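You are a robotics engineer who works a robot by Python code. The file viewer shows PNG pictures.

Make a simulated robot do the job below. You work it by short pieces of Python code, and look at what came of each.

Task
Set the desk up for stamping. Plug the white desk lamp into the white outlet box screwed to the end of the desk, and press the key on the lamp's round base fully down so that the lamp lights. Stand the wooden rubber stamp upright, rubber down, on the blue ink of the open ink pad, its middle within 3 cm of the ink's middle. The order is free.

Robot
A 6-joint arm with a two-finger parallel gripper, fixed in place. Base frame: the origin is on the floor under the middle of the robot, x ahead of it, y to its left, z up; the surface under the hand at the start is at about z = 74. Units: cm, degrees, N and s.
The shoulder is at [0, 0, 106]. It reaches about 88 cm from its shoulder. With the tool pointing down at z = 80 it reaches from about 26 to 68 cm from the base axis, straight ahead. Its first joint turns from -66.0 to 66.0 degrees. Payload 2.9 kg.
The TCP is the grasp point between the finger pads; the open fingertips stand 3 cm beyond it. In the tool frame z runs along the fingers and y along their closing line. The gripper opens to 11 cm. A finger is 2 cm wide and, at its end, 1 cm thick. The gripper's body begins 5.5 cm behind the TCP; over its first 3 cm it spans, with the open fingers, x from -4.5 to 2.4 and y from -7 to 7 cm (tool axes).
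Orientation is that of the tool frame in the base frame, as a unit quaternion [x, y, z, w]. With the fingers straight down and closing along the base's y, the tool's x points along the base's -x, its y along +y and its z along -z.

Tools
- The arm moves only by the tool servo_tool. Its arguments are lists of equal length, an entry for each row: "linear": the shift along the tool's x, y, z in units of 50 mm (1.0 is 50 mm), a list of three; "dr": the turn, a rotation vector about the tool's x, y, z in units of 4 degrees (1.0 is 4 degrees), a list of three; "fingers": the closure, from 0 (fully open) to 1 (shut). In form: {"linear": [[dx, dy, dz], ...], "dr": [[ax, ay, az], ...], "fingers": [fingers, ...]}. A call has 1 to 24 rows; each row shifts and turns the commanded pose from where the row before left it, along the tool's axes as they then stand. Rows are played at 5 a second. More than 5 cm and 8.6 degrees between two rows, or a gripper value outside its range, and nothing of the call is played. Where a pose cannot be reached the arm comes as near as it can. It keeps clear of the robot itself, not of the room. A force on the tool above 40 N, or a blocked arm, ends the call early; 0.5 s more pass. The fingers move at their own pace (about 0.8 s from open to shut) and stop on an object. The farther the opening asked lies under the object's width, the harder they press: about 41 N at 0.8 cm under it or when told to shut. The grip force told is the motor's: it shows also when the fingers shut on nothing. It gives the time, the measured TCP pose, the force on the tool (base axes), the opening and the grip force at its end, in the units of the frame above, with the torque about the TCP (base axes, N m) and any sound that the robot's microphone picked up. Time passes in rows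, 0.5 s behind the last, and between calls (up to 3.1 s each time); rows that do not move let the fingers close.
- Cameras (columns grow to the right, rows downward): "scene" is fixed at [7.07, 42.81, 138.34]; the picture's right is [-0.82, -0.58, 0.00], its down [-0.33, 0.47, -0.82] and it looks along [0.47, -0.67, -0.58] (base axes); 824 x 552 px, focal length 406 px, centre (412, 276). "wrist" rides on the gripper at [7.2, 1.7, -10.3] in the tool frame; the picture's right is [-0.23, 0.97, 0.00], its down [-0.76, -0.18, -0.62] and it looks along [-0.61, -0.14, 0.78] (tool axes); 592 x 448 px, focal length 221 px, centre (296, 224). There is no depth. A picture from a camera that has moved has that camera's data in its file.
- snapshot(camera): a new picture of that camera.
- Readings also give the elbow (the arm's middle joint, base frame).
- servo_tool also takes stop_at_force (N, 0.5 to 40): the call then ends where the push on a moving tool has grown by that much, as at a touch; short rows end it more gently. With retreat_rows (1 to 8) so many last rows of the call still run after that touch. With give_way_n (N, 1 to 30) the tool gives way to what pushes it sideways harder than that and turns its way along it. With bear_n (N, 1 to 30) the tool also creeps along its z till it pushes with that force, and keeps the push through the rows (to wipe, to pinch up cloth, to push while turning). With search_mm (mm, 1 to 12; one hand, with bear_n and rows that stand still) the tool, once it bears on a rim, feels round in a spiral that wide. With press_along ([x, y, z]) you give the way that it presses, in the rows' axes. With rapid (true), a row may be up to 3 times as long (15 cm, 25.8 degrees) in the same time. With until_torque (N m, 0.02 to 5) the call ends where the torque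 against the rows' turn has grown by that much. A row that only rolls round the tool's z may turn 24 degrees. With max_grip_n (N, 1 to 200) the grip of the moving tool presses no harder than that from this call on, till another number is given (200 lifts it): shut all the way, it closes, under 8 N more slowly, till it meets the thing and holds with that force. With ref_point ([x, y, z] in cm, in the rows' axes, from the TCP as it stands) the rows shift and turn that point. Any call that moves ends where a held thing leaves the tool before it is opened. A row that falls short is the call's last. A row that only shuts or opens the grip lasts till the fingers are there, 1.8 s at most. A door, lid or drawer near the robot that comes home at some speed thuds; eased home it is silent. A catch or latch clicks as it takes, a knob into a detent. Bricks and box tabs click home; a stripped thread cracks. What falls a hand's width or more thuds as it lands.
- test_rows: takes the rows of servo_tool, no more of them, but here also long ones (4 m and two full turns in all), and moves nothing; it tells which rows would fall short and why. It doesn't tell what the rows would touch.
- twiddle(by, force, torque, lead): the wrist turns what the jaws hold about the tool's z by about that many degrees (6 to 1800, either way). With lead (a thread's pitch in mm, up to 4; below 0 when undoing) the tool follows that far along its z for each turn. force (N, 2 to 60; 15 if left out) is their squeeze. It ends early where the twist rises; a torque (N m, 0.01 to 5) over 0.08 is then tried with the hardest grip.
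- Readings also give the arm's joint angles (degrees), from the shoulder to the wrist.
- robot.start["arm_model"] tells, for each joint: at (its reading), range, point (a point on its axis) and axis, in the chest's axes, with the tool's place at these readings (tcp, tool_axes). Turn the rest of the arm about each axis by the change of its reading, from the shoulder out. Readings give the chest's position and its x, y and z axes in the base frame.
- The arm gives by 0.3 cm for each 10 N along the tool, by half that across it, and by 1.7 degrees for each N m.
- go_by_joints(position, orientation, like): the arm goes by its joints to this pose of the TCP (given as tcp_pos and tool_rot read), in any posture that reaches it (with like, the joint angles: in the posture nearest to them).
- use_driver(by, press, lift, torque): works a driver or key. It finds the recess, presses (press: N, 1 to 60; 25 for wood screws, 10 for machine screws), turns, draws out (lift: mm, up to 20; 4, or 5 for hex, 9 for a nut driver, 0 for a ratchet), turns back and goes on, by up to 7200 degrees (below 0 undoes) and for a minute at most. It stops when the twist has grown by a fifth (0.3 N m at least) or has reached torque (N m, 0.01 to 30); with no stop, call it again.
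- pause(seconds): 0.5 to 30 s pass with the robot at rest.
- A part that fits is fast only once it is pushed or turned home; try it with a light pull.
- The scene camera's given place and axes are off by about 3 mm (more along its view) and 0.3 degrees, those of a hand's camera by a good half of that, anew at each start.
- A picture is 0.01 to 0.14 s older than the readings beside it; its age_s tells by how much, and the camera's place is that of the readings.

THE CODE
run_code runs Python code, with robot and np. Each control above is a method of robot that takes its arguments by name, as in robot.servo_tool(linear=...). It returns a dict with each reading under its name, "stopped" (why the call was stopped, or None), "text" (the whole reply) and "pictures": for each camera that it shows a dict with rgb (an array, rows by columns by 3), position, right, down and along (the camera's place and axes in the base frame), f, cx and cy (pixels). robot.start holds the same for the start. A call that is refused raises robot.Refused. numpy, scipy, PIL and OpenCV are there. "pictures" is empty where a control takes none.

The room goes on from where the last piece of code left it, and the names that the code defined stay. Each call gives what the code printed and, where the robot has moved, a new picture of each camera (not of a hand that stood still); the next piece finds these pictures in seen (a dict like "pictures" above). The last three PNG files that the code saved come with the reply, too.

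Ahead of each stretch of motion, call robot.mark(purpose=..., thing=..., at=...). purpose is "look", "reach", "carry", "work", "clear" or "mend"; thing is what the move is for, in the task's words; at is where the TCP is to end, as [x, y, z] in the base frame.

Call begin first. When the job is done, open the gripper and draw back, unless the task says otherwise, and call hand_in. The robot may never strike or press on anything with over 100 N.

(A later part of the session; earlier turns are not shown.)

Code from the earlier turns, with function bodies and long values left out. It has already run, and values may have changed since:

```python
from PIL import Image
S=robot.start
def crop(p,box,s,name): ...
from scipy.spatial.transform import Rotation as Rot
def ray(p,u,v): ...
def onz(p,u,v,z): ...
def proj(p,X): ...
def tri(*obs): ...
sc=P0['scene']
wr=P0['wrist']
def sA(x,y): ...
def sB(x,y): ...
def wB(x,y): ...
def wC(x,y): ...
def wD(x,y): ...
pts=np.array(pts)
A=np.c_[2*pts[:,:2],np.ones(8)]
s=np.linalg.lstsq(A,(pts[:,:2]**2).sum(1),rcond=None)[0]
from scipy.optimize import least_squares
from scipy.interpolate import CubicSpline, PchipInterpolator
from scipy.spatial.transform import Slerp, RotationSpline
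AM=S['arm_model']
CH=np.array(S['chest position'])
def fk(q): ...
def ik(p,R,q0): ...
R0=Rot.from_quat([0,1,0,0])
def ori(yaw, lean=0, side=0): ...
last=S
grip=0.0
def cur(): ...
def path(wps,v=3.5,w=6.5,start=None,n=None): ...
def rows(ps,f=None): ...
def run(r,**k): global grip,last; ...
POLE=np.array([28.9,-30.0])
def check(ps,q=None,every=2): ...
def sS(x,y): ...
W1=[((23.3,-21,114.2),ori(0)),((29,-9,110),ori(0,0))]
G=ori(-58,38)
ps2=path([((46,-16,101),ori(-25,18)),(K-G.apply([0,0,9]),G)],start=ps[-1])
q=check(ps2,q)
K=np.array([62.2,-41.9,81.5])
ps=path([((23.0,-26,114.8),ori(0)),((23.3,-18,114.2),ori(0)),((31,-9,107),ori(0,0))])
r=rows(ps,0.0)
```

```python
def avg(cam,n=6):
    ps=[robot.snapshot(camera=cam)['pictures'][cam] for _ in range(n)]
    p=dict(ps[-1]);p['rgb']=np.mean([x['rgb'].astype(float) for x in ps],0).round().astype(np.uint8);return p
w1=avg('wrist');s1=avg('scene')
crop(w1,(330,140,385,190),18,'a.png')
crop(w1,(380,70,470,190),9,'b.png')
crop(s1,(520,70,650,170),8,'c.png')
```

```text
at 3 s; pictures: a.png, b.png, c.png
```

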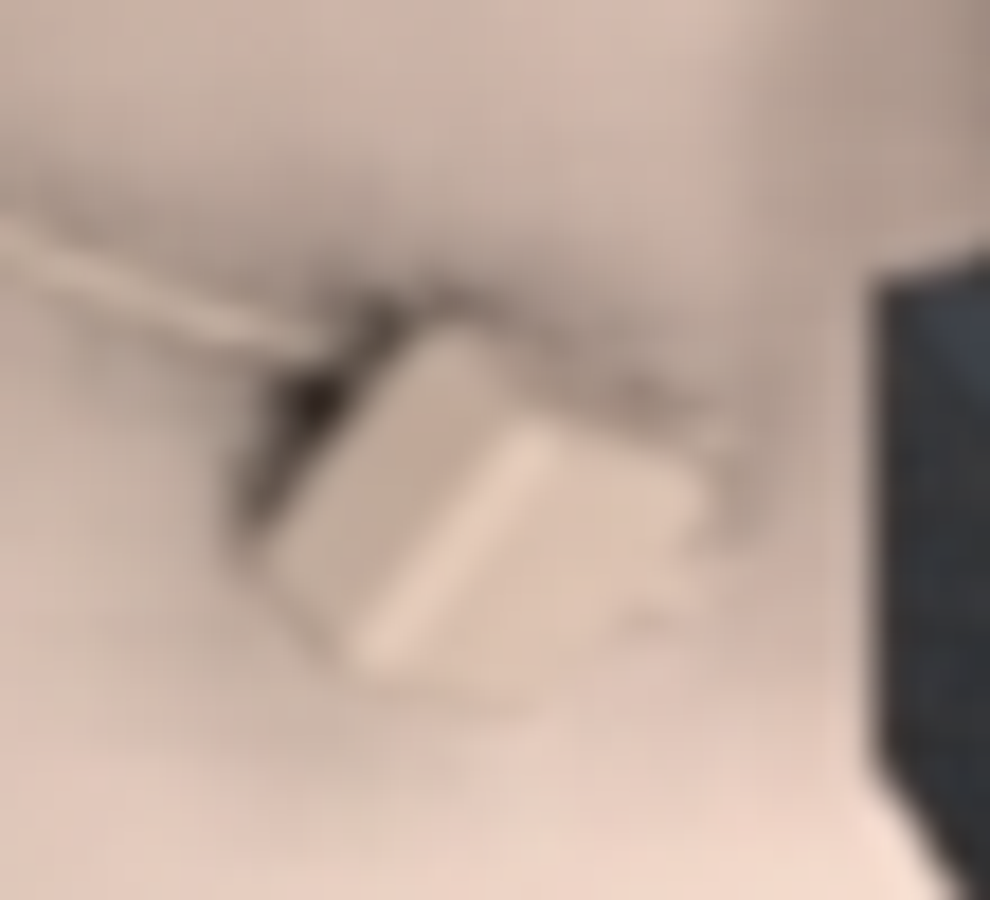

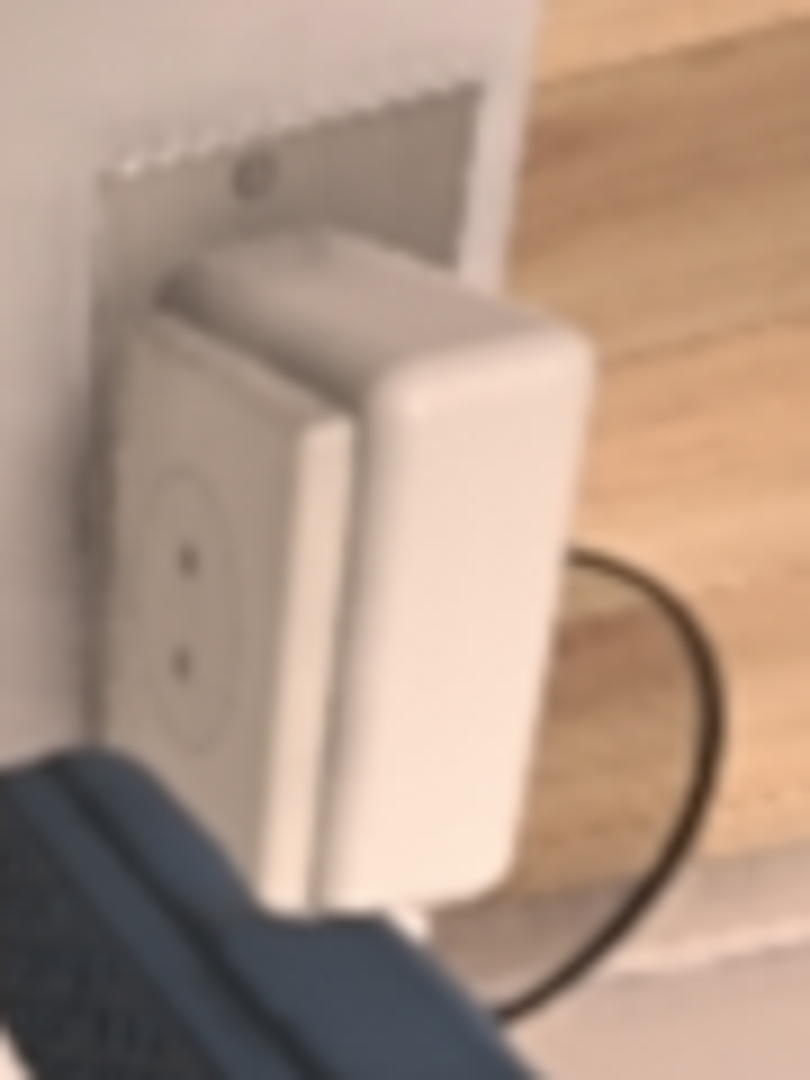

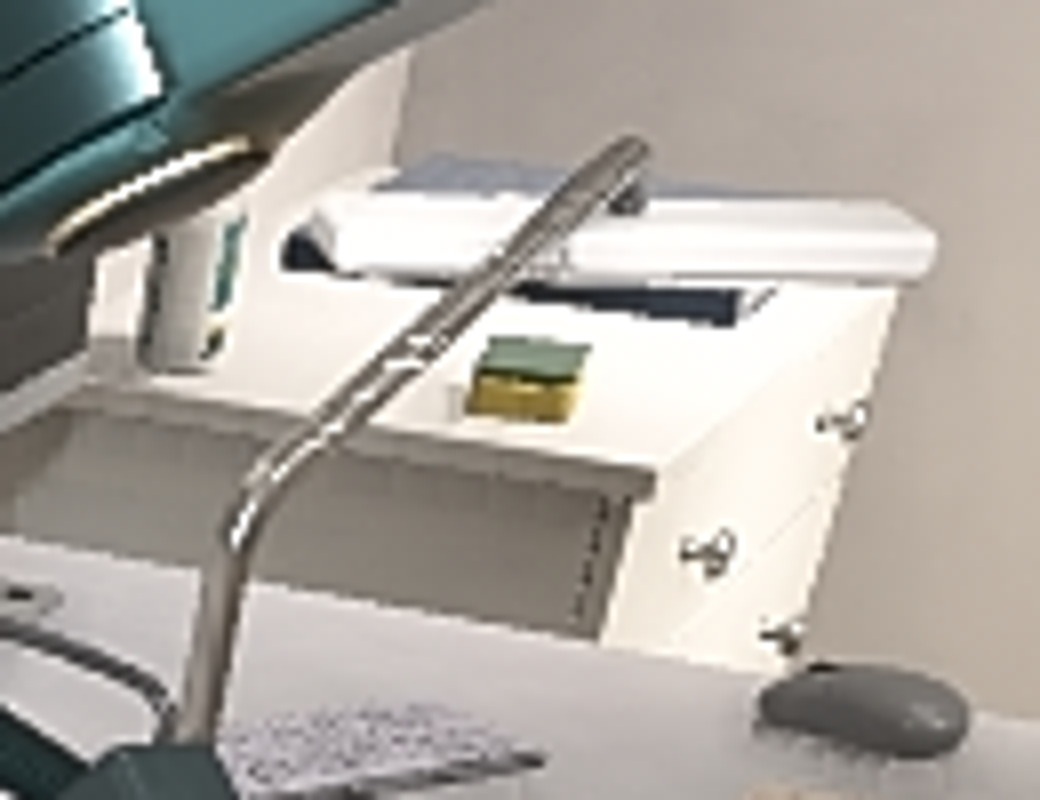

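```python
def plane(p,a,b):
    o,d1=ray(p,*a);_,d2=ray(p,*b);n=np.cross(d1,d2);return n/np.linalg.norm(n),o
def onpl(p,u,v,n,x0):
    o,d=ray(p,u,v);return o+d*((np.array(x0)-o)@n)/(d@n)
n,o=plane(wr,(0,413),(60,389))
for uv in [(560,124),(580,105),(598,89)]: print('arm',onpl(s1,*uv,n,o))
print('hub',tri((wr,3,386),(s1,598,96)))
print('holes',tri((wr,470+358/12,90+490/12),(w1,380+187/9,70+561/9)),tri((wr,470+319/12,90+607/12),(w1,380+181/9,70+664/9)))
print('plate',tri(wC(532,206),(w1,380+100/9,70+178/9)),tri(wC(762,150),(w1,380+485/9,70+80/9)))
print('ridge',tri(wD(410,610),(w1,330+365/18,140+660/18)),tri(wD(610,415),(w1,330+545/18,140+425/18)))
crop(w1,(100,55,320,275),5,'a.png')
```

```text
arm [ 29.84 -37.95 117.44]
arm [ 28.23 -42.96 120.12]
arm [ 26.54 -46.84 122.54]
hub (array([ 25.85, -45.12, 121.39]), [array([-5.9,  6.5]), array([-0.4,  1.5])])
holes (array([38.09,  6.93, 79.83]), [array([-0. ,  0.1]), array([ 0., -0.])]) (array([40.02,  6.95, 79.79]), [array([0., 0.]), array([ 0., -0.])])
plate (array([32.73,  7.14, 73.92]), [array([-0.1,  0.3]), array([ 0.1, -0.3])]) (array([32.71, 13.98, 73.89]), [array([-0.2,  0.4]), array([ 0.2, -0.4])])
ridge (array([45.07, -1.46, 78.13]), [array([-0. ,  0.3]), array([ 0. , -0.4])]) (array([43.02,  0.61, 77.86]), [array([0., 0.]), array([0., 0.])])
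at 3 s; pictures: a.png
```

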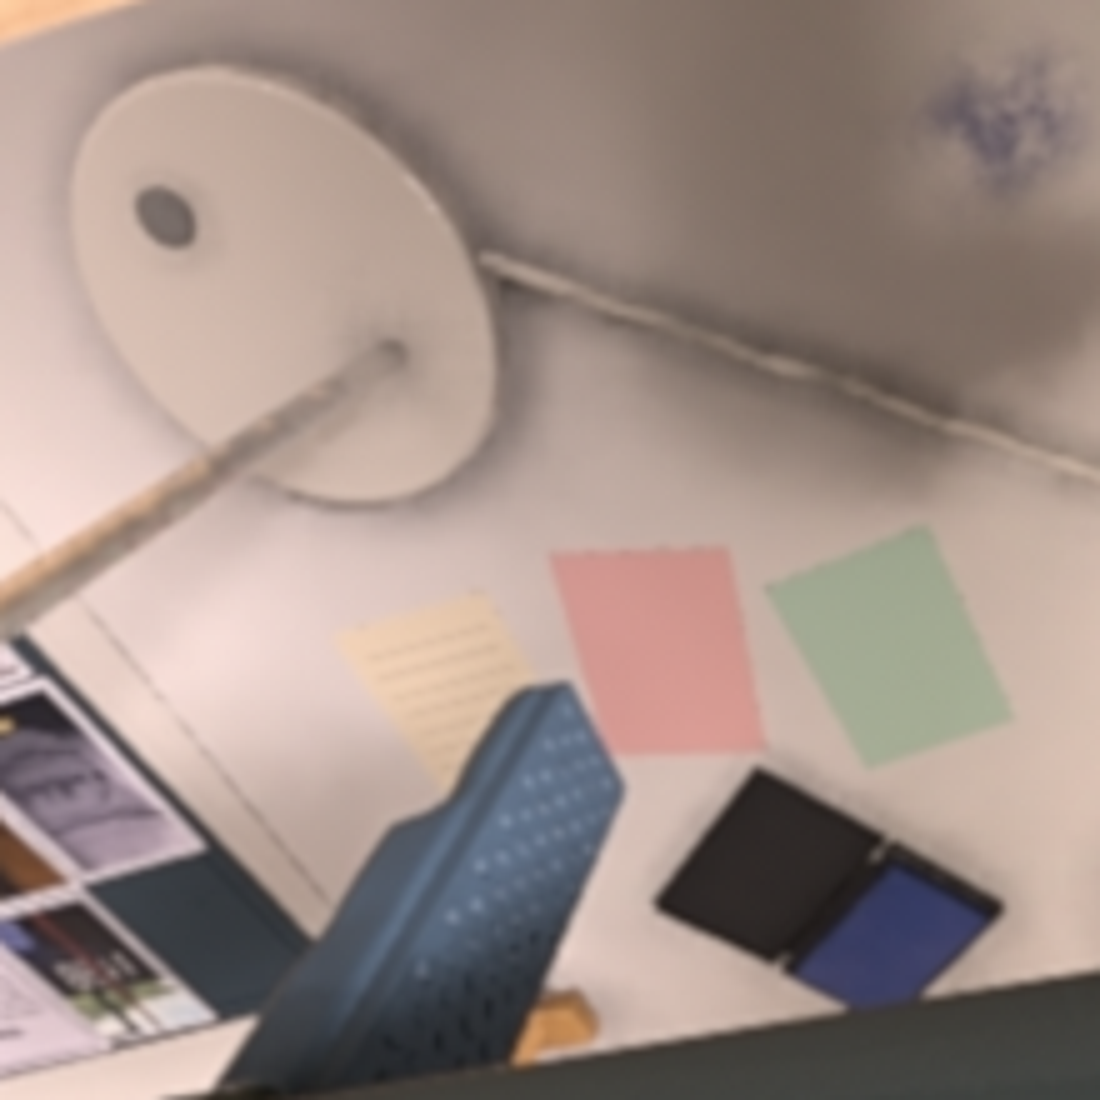

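```python
def w1A(x,y): return (w1,100+x/5,55+y/5)
print('key',tri(w1A(166,216),wB(212,211)))
print('pink',tri(w1A(549,552),wB(421,499)),tri(w1A(729,547),wB(581,495)),tri(w1A(766,750),wB(562,679)))
print('stamp',tri(w1A(580,993),wB(331,903)))
K=np.array([62.6,-41.9,80.8])
ps=path([((46,-16,100),ori(-25,18)),(K-G.apply([0,0,8.5]),G)])
check(ps,every=4)
r=rows(ps,0.4)
print(len(r['linear']),robot.test_rows(**r)['text'])
run(r)
```

```text
key (array([ 23.92, -35.05,  75.88]), [array([-0.1, -0.4]), array([0. , 0.3])])
pink (array([ 38.28, -29.2 ,  73.67]), [array([-0.1, -0.4]), array([0. , 0.4])]) (array([ 39.75, -21.75,  73.8 ]), [array([-0. , -0.3]), array([0. , 0.3])]) (array([ 49.59, -23.67,  73.96]), [array([-0. , -0.1]), array([0. , 0.1])])
stamp (array([ 62.38, -39.25,  74.25]), [array([-0. , -0.3]), array([0.1, 0.3])])
0 [ 30.9  -8.9 107. ] [ 16.   3.  -0. 122.   0.  55. -16.] 0.0 arm-pole 21.2 body-pole 14.1
4 [ 40.2 -12.3 103.2] [ 17.  15.  -0. 114.   1.  40.  -3.] 0.0 arm-pole 20.5 body-pole 13.3
8 [ 49.2 -18.9  97.9] [ 18.  30.  -0. 104.   6.  25.   9.] 0.0 arm-pole 19.2 body-pole 14.2
12 [ 56.1 -28.3  92.2] [21. 47.  0. 87. 14. 18. 17.] 0.0 arm-pole 17.1 body-pole 17.1
16 [ 59.8 -37.5  87.5] [25. 62.  0. 67. 21. 17. 21.] 0.0 arm-pole 14.7 body-pole 20.8
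16 every row is in reach
time: 6.1
tcp_pos: [59.96, -37.55, 87.44]
tool_rot: [0.458, 0.827, -0.157, 0.285]
force: [-0.8, 0.0, -0.9]
ft_torque: [0.01, 0.0, 0.0]
width: 6.59
grip_force: 0.0
joint angles: [24.9, 62.3, 0.0, 66.7, 20.4, 16.6, 21.0]
elbow: [30.31, -14.07, 120.5]
joints allow a turn about the tool's z of: [150.0, -190.0]
chest position: [-0.0, 0.06, 106.02]
chest axes: [[1.0, 0.0, 0.0], [0.0, 1.0, 0.0], [0.0, 0.0, 1.0]]
at 6 s; pictures: scene, wrist
```

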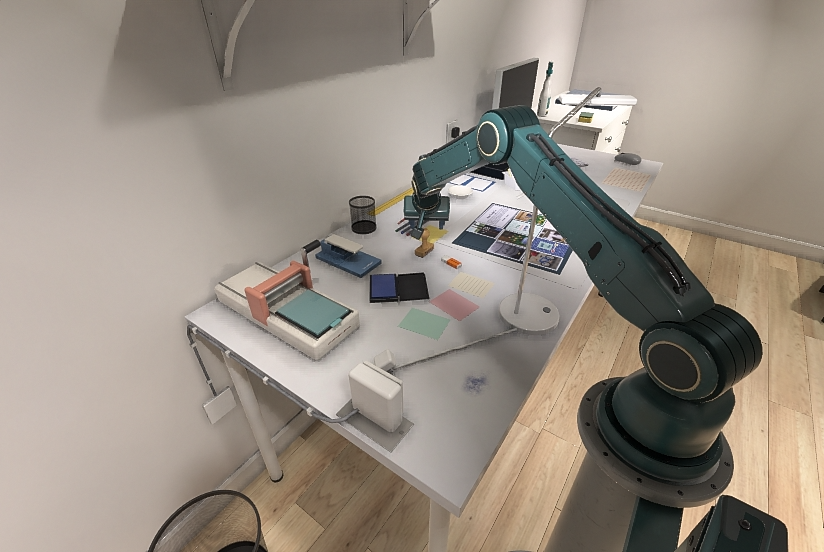

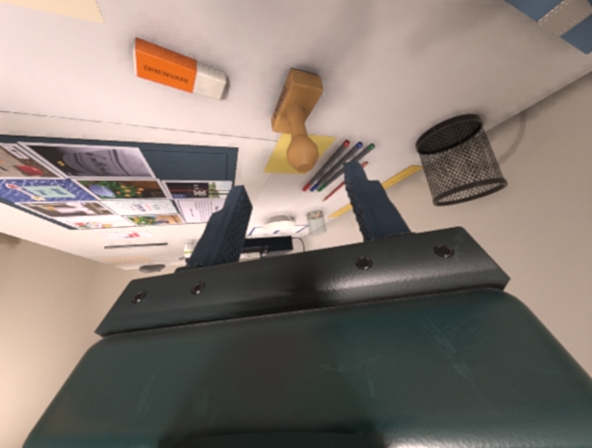

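```python
w2=avg('wrist')
crop(w2,(220,55,360,195),8,'a.png')
crop(w2,(0,0,250,240),4,'b.png')
crop(s1,(355,215,505,345),8,'c.png')
```

```text
at 6 s; pictures: a.png, b.png, c.png
```

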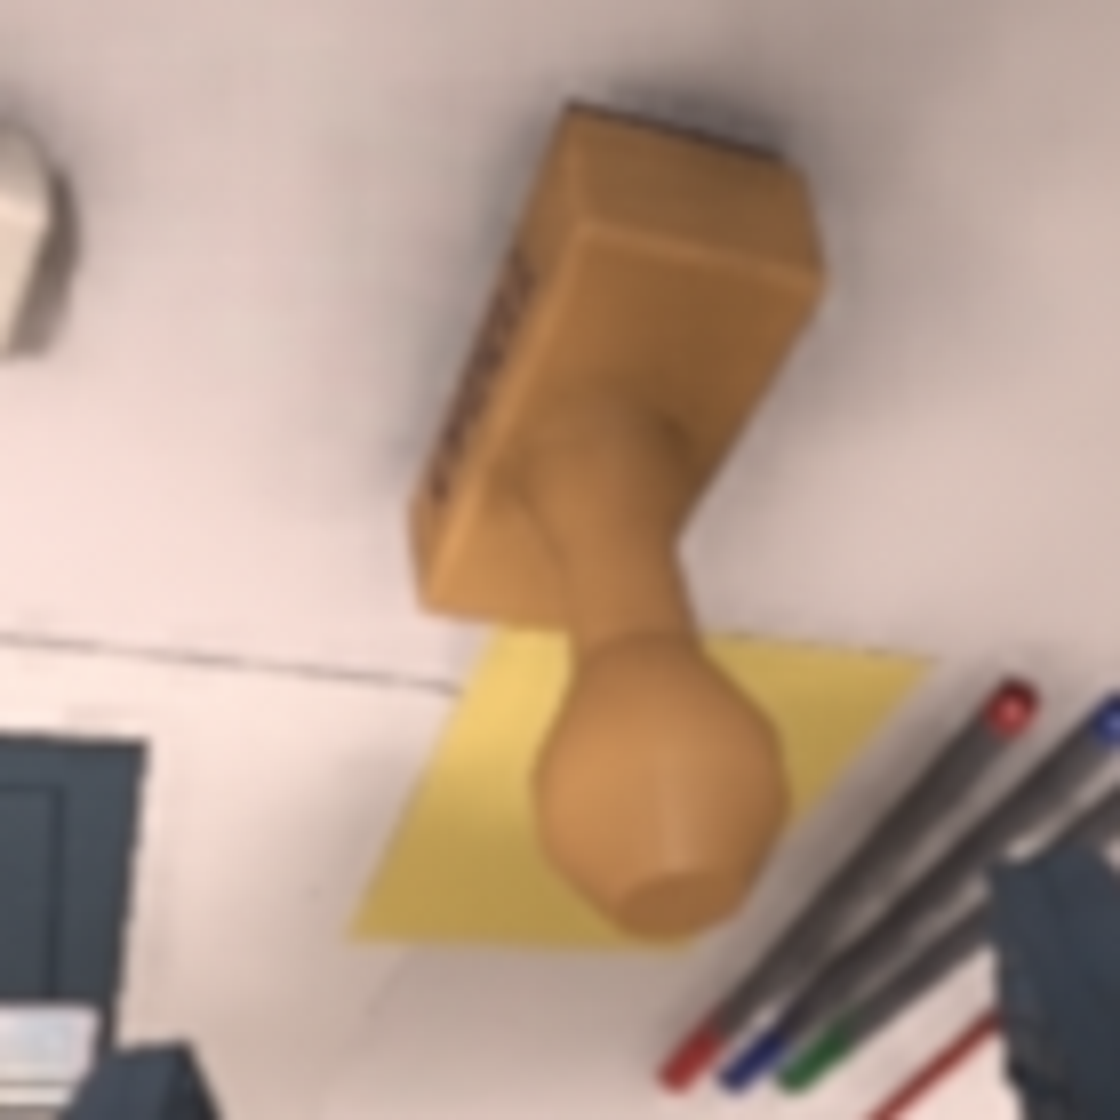

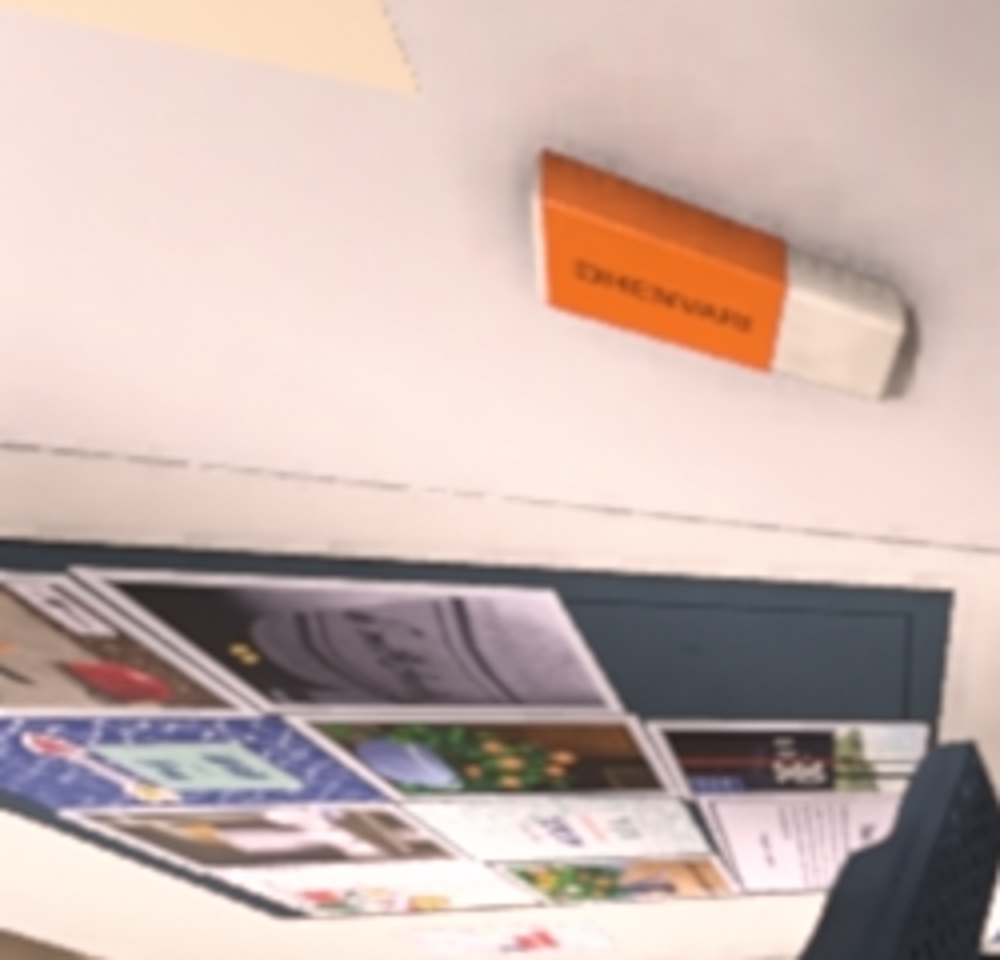

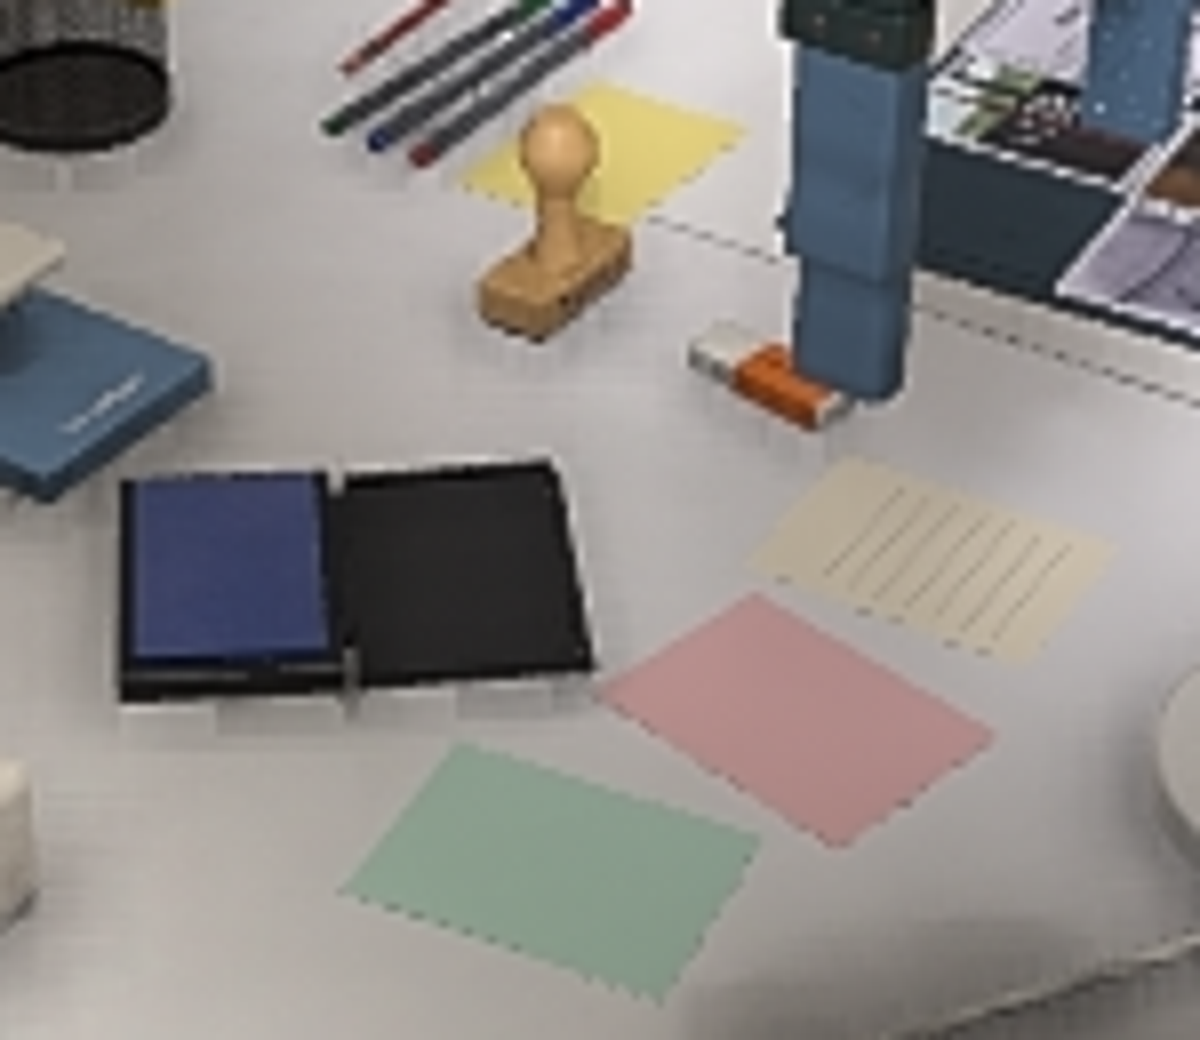

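```python
def w2A(x,y): return (w2,220+x/8,55+y/8)
def w2B(x,y): return (w2,x/4,y/4)
def sC(x,y): return (sc,355+x/8,215+y/8)
OB={
'd_p1':[sC(997,736),wB(421,499),w1A(549,552)],
'd_p2':[sC(838,853),wB(581,495),w1A(729,547)],
'd_p3':[sC(600,695),wB(562,679),w1A(766,750)],
'd_g1':[sC(762,839),wB(603,533),w1A(764,587)],
'd_g2':[sC(460,741),wB(650,695),w1A(869,769)],
'd_g3':[sC(338,891),w1A(1014,718)],
'd_g4':[sC(660,1003),w1A(928,523)],
'd_n1':[sC(850,455),wB(275,735),w2B(420,93)],
'd_n2':[sC(1120,545),wB(213,573),w1A(335,634)],
'd_y1':[sC(750,130),wB(73,966),w2A(348,940)],
'd_y2':[sC(455,180),w2A(940,660)],
'd_m1':[sB(560,266),wB(131,901),w2B(952,592)],
'pl1':[sA(686,624),wC(532,206),(w1,380+100/9,70+178/9)],
'pl2':[sA(547,796),wC(762,150),(w1,380+485/9,70+80/9)],
'key':[sB(1033,598),wB(212,211),w1A(166,216)],
'h1':[(wr,470+358/12,90+490/12),(w1,380+187/9,70+561/9)],
'h2':[(wr,470+319/12,90+607/12),(w1,380+181/9,70+664/9)],
'knob':[sC(559,146),w2A(660,800)],
'st1':[sC(538,305),w2A(585,228)],
'st2':[sC(478,284),w2A(828,272)],
'st3':[sC(632,230),w2A(425,608)],
'i1':[sC(329,650),wB(662,781),w1A(892,868)],
'i2':[sC(135,656),wB(721,826),w1A(988,910)],
'i3':[sC(319,473),wB(537,880),w1A(797,972)],
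'pole':[sB(881,614),wB(366,320),w1A(395,352)],
}
def corr(p,e):
    B=np.array([p['right'],p['down'],p['along']]).T
    B2=B@Rot.from_rotvec(np.radians(e[3:6])).as_matrix()
    q=dict(p);q['position']=np.array(p['position'])+B@e[:3];q['right'],q['down'],q['along']=B2.T;return q
def BA(show=True):
    global ES,EW,PT,ZD
    names=list(OB);X0=np.array([tri(*OB[k])[0] for k in names])
    def f(x):
        es,ew,zd=x[:6],x[6:12],x[12];X=x[13:].reshape(-1,3);r=[es/[.3,.3,.6,.3,.3,.3],ew/[.17,.17,.25,.17,.17,.17]]
        cache={}
        for k,P in zip(names,X):
            for p,u,v in OB[k]:
                if id(p) not in cache: cache[id(p)]=corr(p,es if p['cx']==412 else ew)
                r.append((proj(cache[id(p)],P)-[u,v])/.4)
            if k.startswith('d_'): r.append([(P[2]-zd)/.03])
        return np.concatenate(r)
    s=least_squares(f,np.r_[np.zeros(12),74,X0.ravel()],loss='soft_l1')
    ES,EW,ZD=s.x[:6],s.x[6:12],s.x[12];PT=dict(zip(names,s.x[13:].reshape(-1,3)))
    print(ES,EW,ZD,'rms',np.sqrt((s.fun**2).mean()),abs(s.fun).max())
    if show:
        for k in names: print(k,PT[k])
def C(p): return corr(p,ES if p['cx']==412 else EW)
BA()
print('ink',(PT['i2']+PT['i3'])/2,'stamp',(PT['st2']+PT['st3'])/2)
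p,r=cur();print(r.inv().apply(PT['knob']-p))
```

```text
[-0.3  -0.14  0.13 -0.29 -0.2   0.17] [-0.25  0.03 -0.06 -0.15 -0.06  0.13] 73.99834932604217 rms 0.7558947119482231 5.2279222128650815
d_p1 [ 38.29 -29.41  73.99]
d_p2 [ 39.77 -22.01  73.99]
d_p3 [ 49.63 -24.01  74.  ]
d_g1 [ 41.86 -21.2   74.  ]
d_g2 [ 51.78 -19.58  74.  ]
d_g3 [ 50.7  -12.21  74.  ]
d_g4 [ 40.69 -13.68  74.  ]
d_n1 [ 49.65 -39.79  74.  ]
d_n2 [ 39.6  -40.29  74.  ]
d_y1 [ 64.22 -57.56  74.  ]
d_y2 [ 71.76 -47.33  74.  ]
d_m1 [ 59.46 -51.72  74.  ]
pl1 [32.79  6.8  74.11]
pl2 [32.79 13.59 74.14]
key [ 23.94 -35.29  75.98]
h1 [38.21  6.66 79.89]
h2 [40.13  6.68 79.85]
knob [ 63.55 -42.59  80.34]
st1 [ 62.1  -39.45  75.82]
st2 [ 64.97 -39.44  75.68]
st3 [ 61.99 -45.15  76.07]
i1 [ 56.61 -19.51  75.57]
i2 [ 61.54 -16.03  74.6 ]
i3 [ 62.69 -26.95  75.36]
pole [ 29.48 -30.32  75.78]
ink [ 62.11 -21.49  74.98] stamp [ 63.48 -42.3   75.87]
[-0.5   0.36  9.4 ]
at 6 s; pictures: none, as the robot has not moved
```

```python
KN=np.array([63.5,-42.45,80.35])
K=KN-G.apply([0,0,1.0])
robot.mark(purpose='reach',thing='wooden rubber stamp',at=K.round(1).tolist())
ps=path([(K,G)],v=2.5)
n=len(ps)-1
ps+= [ps[-1]]*3
r=rows(ps,[0.4]*n+[0.4,1,1])
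print(robot.test_rows(**r)['text'])
run(r)
INK=np.mean([onz(C(sc),*sC(x,y)[1:],75.4) for x,y in [(137,481),(319,473),(329,650),(135,656)]],0);print(INK)
```

```text
every row is in reach
time: 9.0
tcp_pos: [63.27, -41.74, 81.4]
tool_rot: [0.456, 0.828, -0.156, 0.287]
force: [0.5, 0.2, 1.9]
mean force: [0.1, 0.24, 0.71]
ft_torque: [0.0, 0.05, -0.02]
width: 2.71
grip_force: 40.8
joint angles: [27.2, 78.2, 0.0, 42.7, 19.9, 23.7, 16.7]
elbow: [32.74, -16.94, 110.41]
joints allow a turn about the tool's z of: [150.0, -180.0]
chest position: [-0.0, 0.06, 106.02]
chest axes: [[1.0, 0.0, 0.0], [0.0, 1.0, 0.0], [0.0, 0.0, 1.0]]
[ 62.06 -21.4   75.4 ]
at 9 s; pictures: scene, wrist
```

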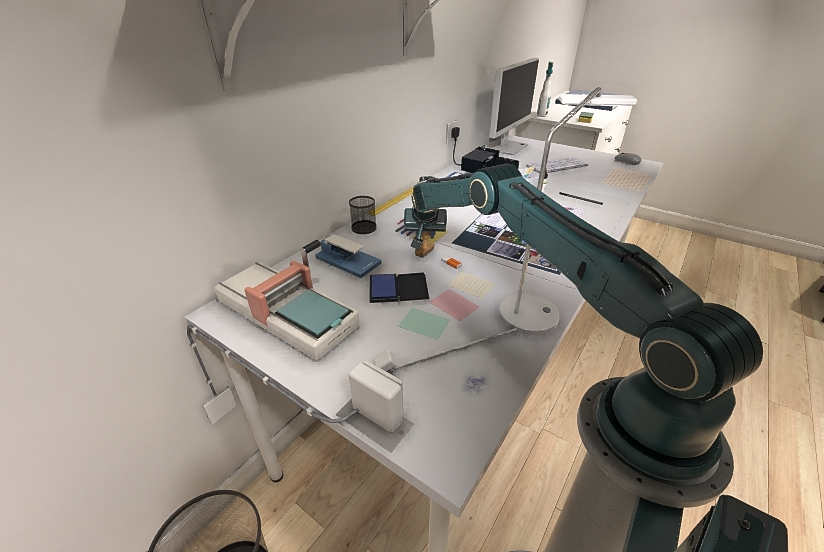

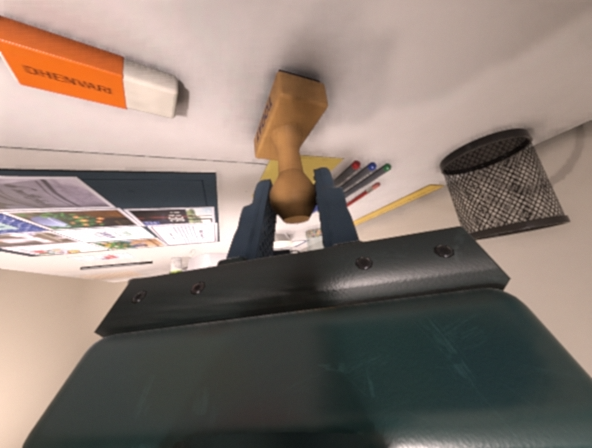

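```python
w3=avg('wrist')
p,r=cur();off=r.inv().apply(np.array([63.5,-42.4,74.0])-p)
G2=Rot.from_euler('z',38,degrees=True)*r
T=INK-G2.apply(off)
robot.mark(purpose='carry',thing='wooden rubber stamp',at=T.round(1).tolist())
ps=path([(p+[-0.2,0.6,4],r),((p+T)/2+[0,0,5.5],Rot.from_euler('z',19,degrees=True)*r),(T+[0,-0.5,4],G2),(T+[0,0,1.2],G2)],v=3)
check(ps,every=4)
rr=rows(ps)
print(robot.test_rows(**rr)['text'])
run(rr)
```

```text
0 [ 63.3 -41.7  81.4] [27. 79.  0. 42. 20. 24. 17.] 0.0 arm-pole 13.3 body-pole 25.2
4 [ 62.8 -37.2  87. ] [26. 65.  0. 62. 14. 17. 14.] 0.0 arm-pole 14.1 body-pole 23.5
8 [ 61.6 -23.7  87.3] [20. 54.  0. 86.  4.  2.  5.] 0.0 arm-pole 18.5 body-pole 22.2
11 [ 61.5 -21.   84. ] [19. 57. -0. 88.  0. -3.  1.] 0.0 arm-pole 19.1 body-pole 22.7
every row is in reach
time: 11.6
tcp_pos: [61.57, -21.07, 83.81]
tool_rot: [0.164, 0.931, -0.057, 0.32]
force: [0.7, 0.1, -0.1]
ft_torque: [-0.01, 0.01, 0.0]
width: 2.71
grip_force: 41.2
joint angles: [18.6, 56.8, 0.0, 88.3, 1.0, -3.0, 1.2]
elbow: [30.72, -10.21, 123.61]
joints allow a turn about the tool's z of: [170.0, -170.0]
chest position: [-0.0, 0.06, 106.02]
chest axes: [[1.0, 0.0, 0.0], [0.0, 1.0, 0.0], [0.0, 0.0, 1.0]]
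at 12 s; pictures: scene, wrist
```

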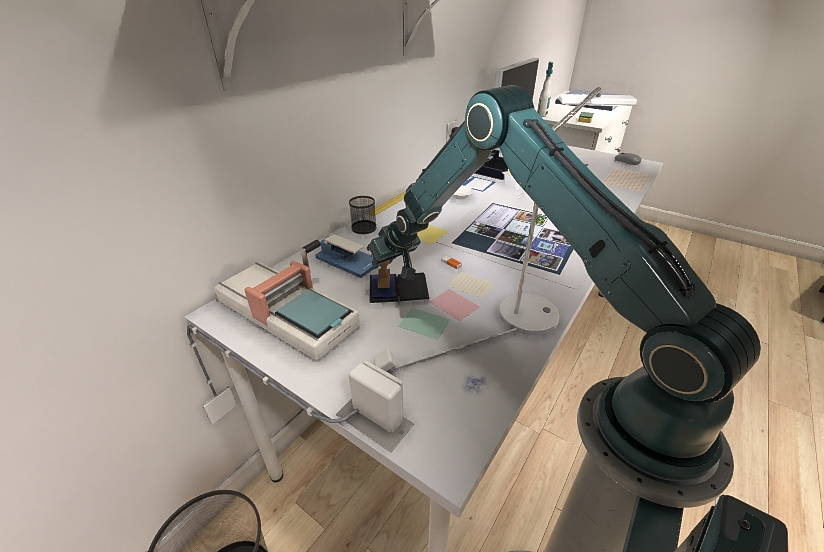

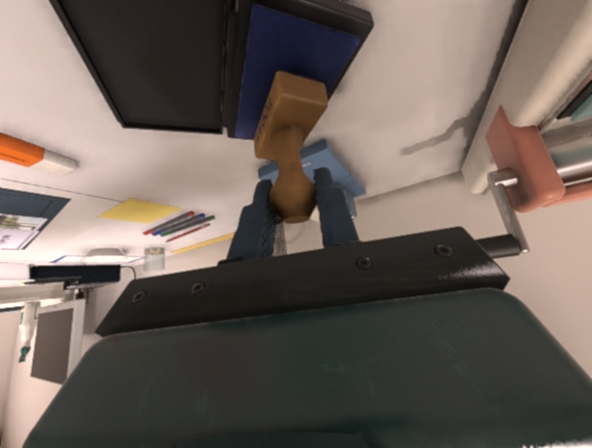

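```python
w4=avg('wrist')
print(tri((C(w4),252.5,4),(C(sc),*sC(329,650)[1:])),tri((C(w4),361,38),(C(sc),*sC(135,656)[1:])),tri((C(w4),234,137),(C(sc),*sC(319,473)[1:])))
p,r=cur()
ps=[(p-[0,0,0.3*i],r) for i in range(7)]
run(rows(ps),stop_at_force=3)
```

```text
(array([ 56.69, -19.49,  75.49]), [array([-1.3, -1.2]), array([-0.3, -0.1])]) (array([ 61.25, -15.69,  75.6 ]), [array([0.1, 0.3]), array([0., 0.])]) (array([ 62.03, -26.13,  76.22]), [array([-0.1, -0.5]), array([-0. , -0.1])])
time: 13.2
tcp_pos: [61.43, -21.23, 82.79]
tool_rot: [0.165, 0.931, -0.058, 0.32]
force: [-0.1, 0.8, 0.8]
ft_torque: [-0.01, 0.01, 0.02]
width: 2.71
grip_force: 41.0
joint angles: [18.6, 58.1, 0.0, 87.7, 1.0, -3.8, 1.2]
elbow: [30.83, -10.48, 122.82]
joints allow a turn about the tool's z of: [170.0, -170.0]
chest position: [-0.0, 0.06, 106.02]
chest axes: [[1.0, 0.0, 0.0], [0.0, 1.0, 0.0], [0.0, 0.0, 1.0]]
stopped in row 6: the force on the tool changed by as much as was asked; the commanded pose now lies on the row's line, as far along as the tool got
at 13 s; pictures: scene, wrist
```

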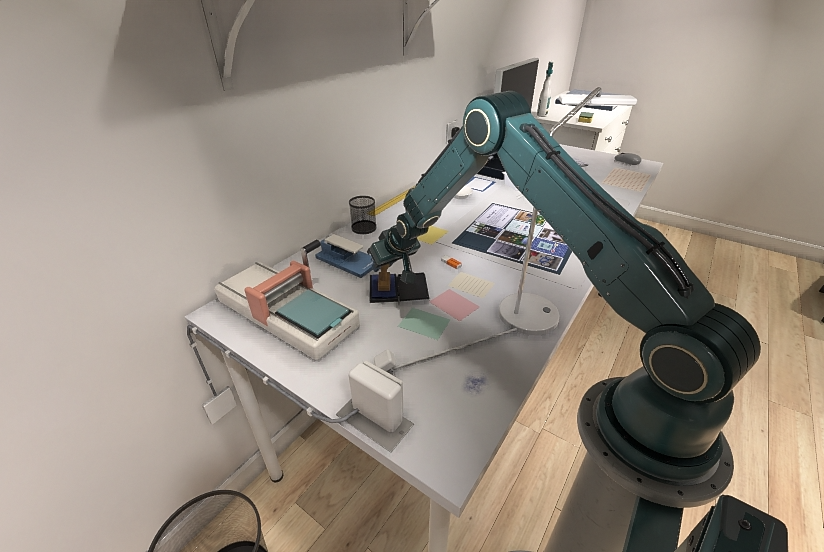

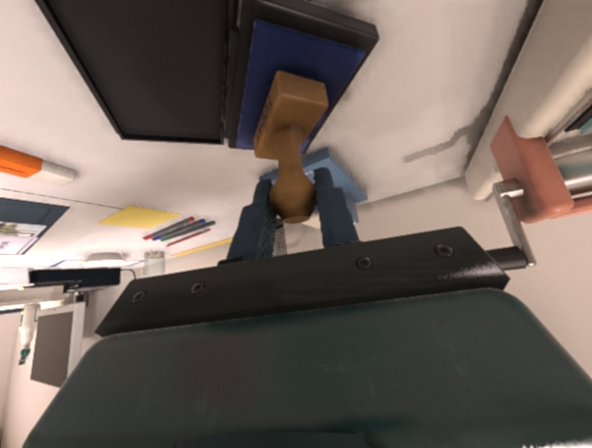

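```python
def ctri(*obs): return tri(*[(C(p),u,v) for p,u,v in obs])
def sP(x,y): return (sc,365+x/22,340+y/22)
def w1P(x,y): return (w1,330+x/18,140+y/18)
a=ctri(sP(495,205),wD(405,615),w1P(355,665));print('ridge far',a)
b=ctri(sP(560,450),wD(615,410),w1P(545,415));print('ridge near',b)
c=ctri(sP(640,310),wD(280,550),w1P(255,560));print('rear bot far',c)
d=ctri(sP(685,535),wD(495,340),w1P(450,315));print('rear bot near',d)
e=ctri(sP(212,385),w1P(535,705));print('front top far',e)
f_=ctri(wD(695,470),w1P(715,480));print('front top near',f_)
print(e[0]-a[0],f_[0]-b[0],a[0]-c[0],b[0]-d[0])
```

```text
ridge far (array([45.25, -1.85, 78.3 ]), [array([0.5, 0.4]), array([-0. ,  0.4]), array([0.2, 0.2])])
ridge near (array([42.93,  0.22, 78.3 ]), [array([0.4, 0.5]), array([0.3, 0. ]), array([-0.2,  0.7])])
rear bot far (array([44.53, -2.7 , 76.84]), [array([-0.5, -0.3]), array([ 0.2, -0.8]), array([-0.3,  0.3])])
rear bot near (array([42.25, -0.53, 77.  ]), [array([0. , 0.3]), array([ 0.6, -0.6]), array([-0.6,  0.9])])
front top far (array([47.07,  0.29, 76.75]), [array([0.2, 0.2]), array([0.1, 0.3])])
front top near (array([44.87,  2.35, 76.6 ]), [array([ 0. , -0.3]), array([0. , 0.3])])
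[ 1.82  2.14 -1.55] [ 1.94  2.13 -1.7 ] [0.72 0.85 1.46] [0.68 0.75 1.3 ]
at 13 s; pictures: none, as the robot has not moved
```

```python
p,r=cur()
back=p-r.apply([0,0,6])
PG=np.array([44.5,-0.35,78.2]);GP=ori(48,0)
q=check([(PG,GP)]);q=check(path([((39.2,1,82),ori(90,31)),((39.2,4,82),ori(90,31))],start=(PG,GP)),q,every=3)
robot.mark(purpose='clear',thing='wooden rubber stamp',at=back.round(1).tolist())
ps=[(p,r)]*4+[(p-r.apply([0,0,d]),r) for d in (0.5,2.2,4.4,6)]
run(rows(ps,[0.42]*7))
w5=avg('wrist',3)
robot.mark(purpose='reach',thing="lamp's plug",at=PG.tolist())
ps=path([((52,-11,90),ori(12,20)),(PG+[0,0,6.5],GP)])
check(ps,every=4)
rr=rows(ps);t=robot.test_rows(**rr)['text'];print(t)
if t.startswith('every'): run(rr)
```

```text
0 [44.5 -0.4 78.2] [  1.  52.   0. 107.   0.  21. -49.] 0.0 arm-pole 30.1 body-pole 24.7
0 [44.5 -0.4 78.2] [  1.  52.   0. 107.   0.  21. -49.] 0.0 arm-pole 30.1 body-pole 24.7
3 [42.2 -0.3 79.8] [  5.  48.  -0. 114.  -8.  16. -61.] 0.0 arm-pole 27.5 body-pole 21.6
6 [40.   0.1 81.4] [ 13.  46.   0. 118. -20.  16. -80.] 0.0 arm-pole 23.9 body-pole 18.6
9 [39.2  0.9 82. ] [ 18.  49.  -0. 117. -31.  21. -97.] 0.0 arm-pole 21.1 body-pole 18.2
11 [39.2  4.  82. ] [ 14.  49.   0. 117. -32.  19. -95.] 0.0 arm-pole 23.3 body-pole 21.0
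time: 15.9
tcp_pos: [58.07, -20.04, 87.65]
tool_rot: [0.165, 0.931, -0.058, 0.32]
force: [0.5, -0.3, 0.6]
ft_torque: [-0.03, -0.03, 0.02]
width: 6.36
grip_force: 0.1
joint angles: [18.6, 48.6, 0.0, 98.4, 1.0, -5.0, 1.3]
elbow: [27.79, -9.54, 127.9]
joints allow a turn about the tool's z of: [170.0, -170.0]
chest position: [-0.0, 0.06, 106.02]
chest axes: [[1.0, 0.0, 0.0], [0.0, 1.0, 0.0], [0.0, 0.0, 1.0]]
0 [ 58.1 -20.   87.6] [19. 49.  0. 98.  1. -5.  1.] 0.0 arm-pole 19.2 body-pole 19.7
4 [ 54.9 -15.2  89.6] [ 18.  43.   0. 102.  -6.   8. -14.] 0.0 arm-pole 19.7 body-pole 20.1
8 [50.5 -8.8 89.7] [ 14.  39.  -0. 104.  -8.  22. -29.] 0.0 arm-pole 22.6 body-pole 20.8
12 [45.8 -2.2 86.2] [  4.  41.   0. 108.  -2.  28. -45.] 0.0 arm-pole 28.3 body-pole 23.5
14 [44.5 -0.3 84.7] [  1.  43.  -0. 109.   0.  28. -49.] 0.0 arm-pole 30.1 body-pole 24.7
every row is in reach
time: 19.1
tcp_pos: [44.11, -0.25, 84.75]
tool_rot: [-0.409, 0.913, 0.002, 0.002]
force: [0.4, -0.4, -0.2]
ft_torque: [0.01, 0.01, 0.03]
width: 6.36
grip_force: 0.0
joint angles: [0.6, 42.6, 0.0, 109.4, -0.4, 27.8, -48.8]
elbow: [27.02, -0.61, 131.17]
joints allow a turn about the tool's z of: [220.0, -120.0]
chest position: [-0.0, 0.06, 106.02]
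chest axes: [[1.0, 0.0, 0.0], [0.0, 1.0, 0.0], [0.0, 0.0, 1.0]]
at 19 s; pictures: scene, wrist
```

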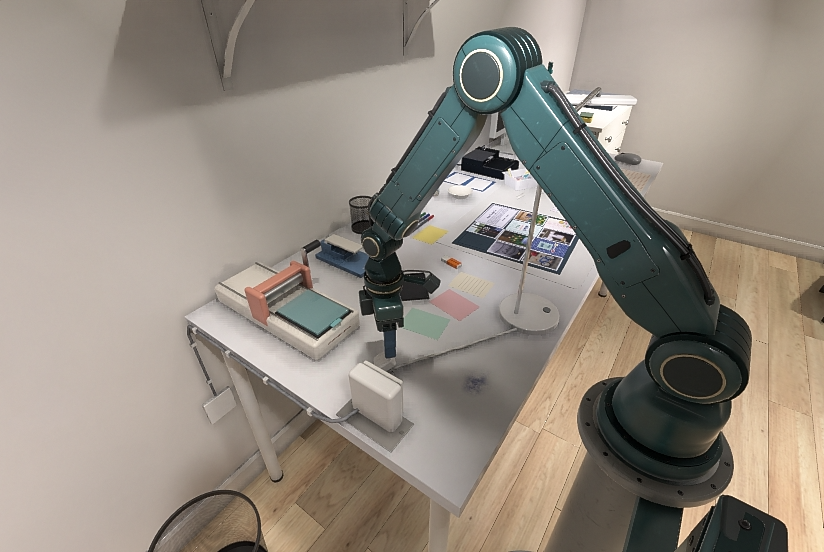

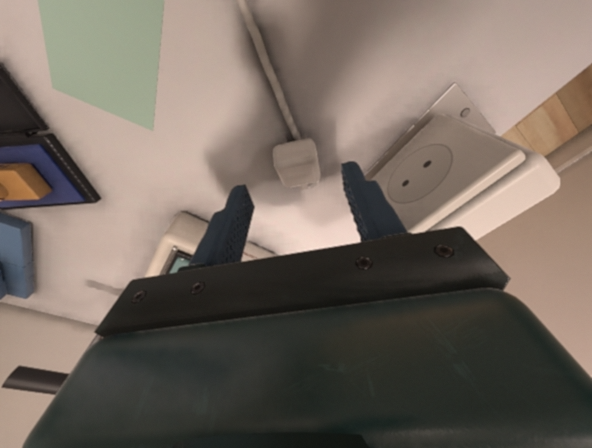

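```python
w6=avg('wrist',10);s6=avg('scene');L6=dict(last)
def crop2(p,box,s,name,lines=(),pts=(),st=True):
    from PIL import ImageDraw
    im=Image.fromarray(p['rgb']).crop(box);a=np.array(im).astype(float)
    if st:
        lo,hi=np.percentile(a,st if isinstance(st,tuple) else (1,99.5));a=np.clip((a-lo)/(hi-lo)*255,0,255)
    im=Image.fromarray(a.astype(np.uint8)).resize((im.width*s,im.height*s),Image.BICUBIC);d=ImageDraw.Draw(im);cp=C(p)
    f=lambda X: tuple((proj(cp,X)-box[:2])*s)
    for A,B in lines: d.line([f(A),f(B)],fill=(0,255,0),width=1)
    for X in pts:
        x,y=f(X);d.ellipse([x-3,y-3,x+3,y+3],outline=(255,0,0))
    im.save(name)
crop2(w6,(258,120,338,205),12,'a.png')
crop2(w6,(370,70,570,240),6,'b.png')
crop2(w6,(0,0,200,220),5,'c.png')
```

```text
at 19 s; pictures: a.png, b.png, c.png
```

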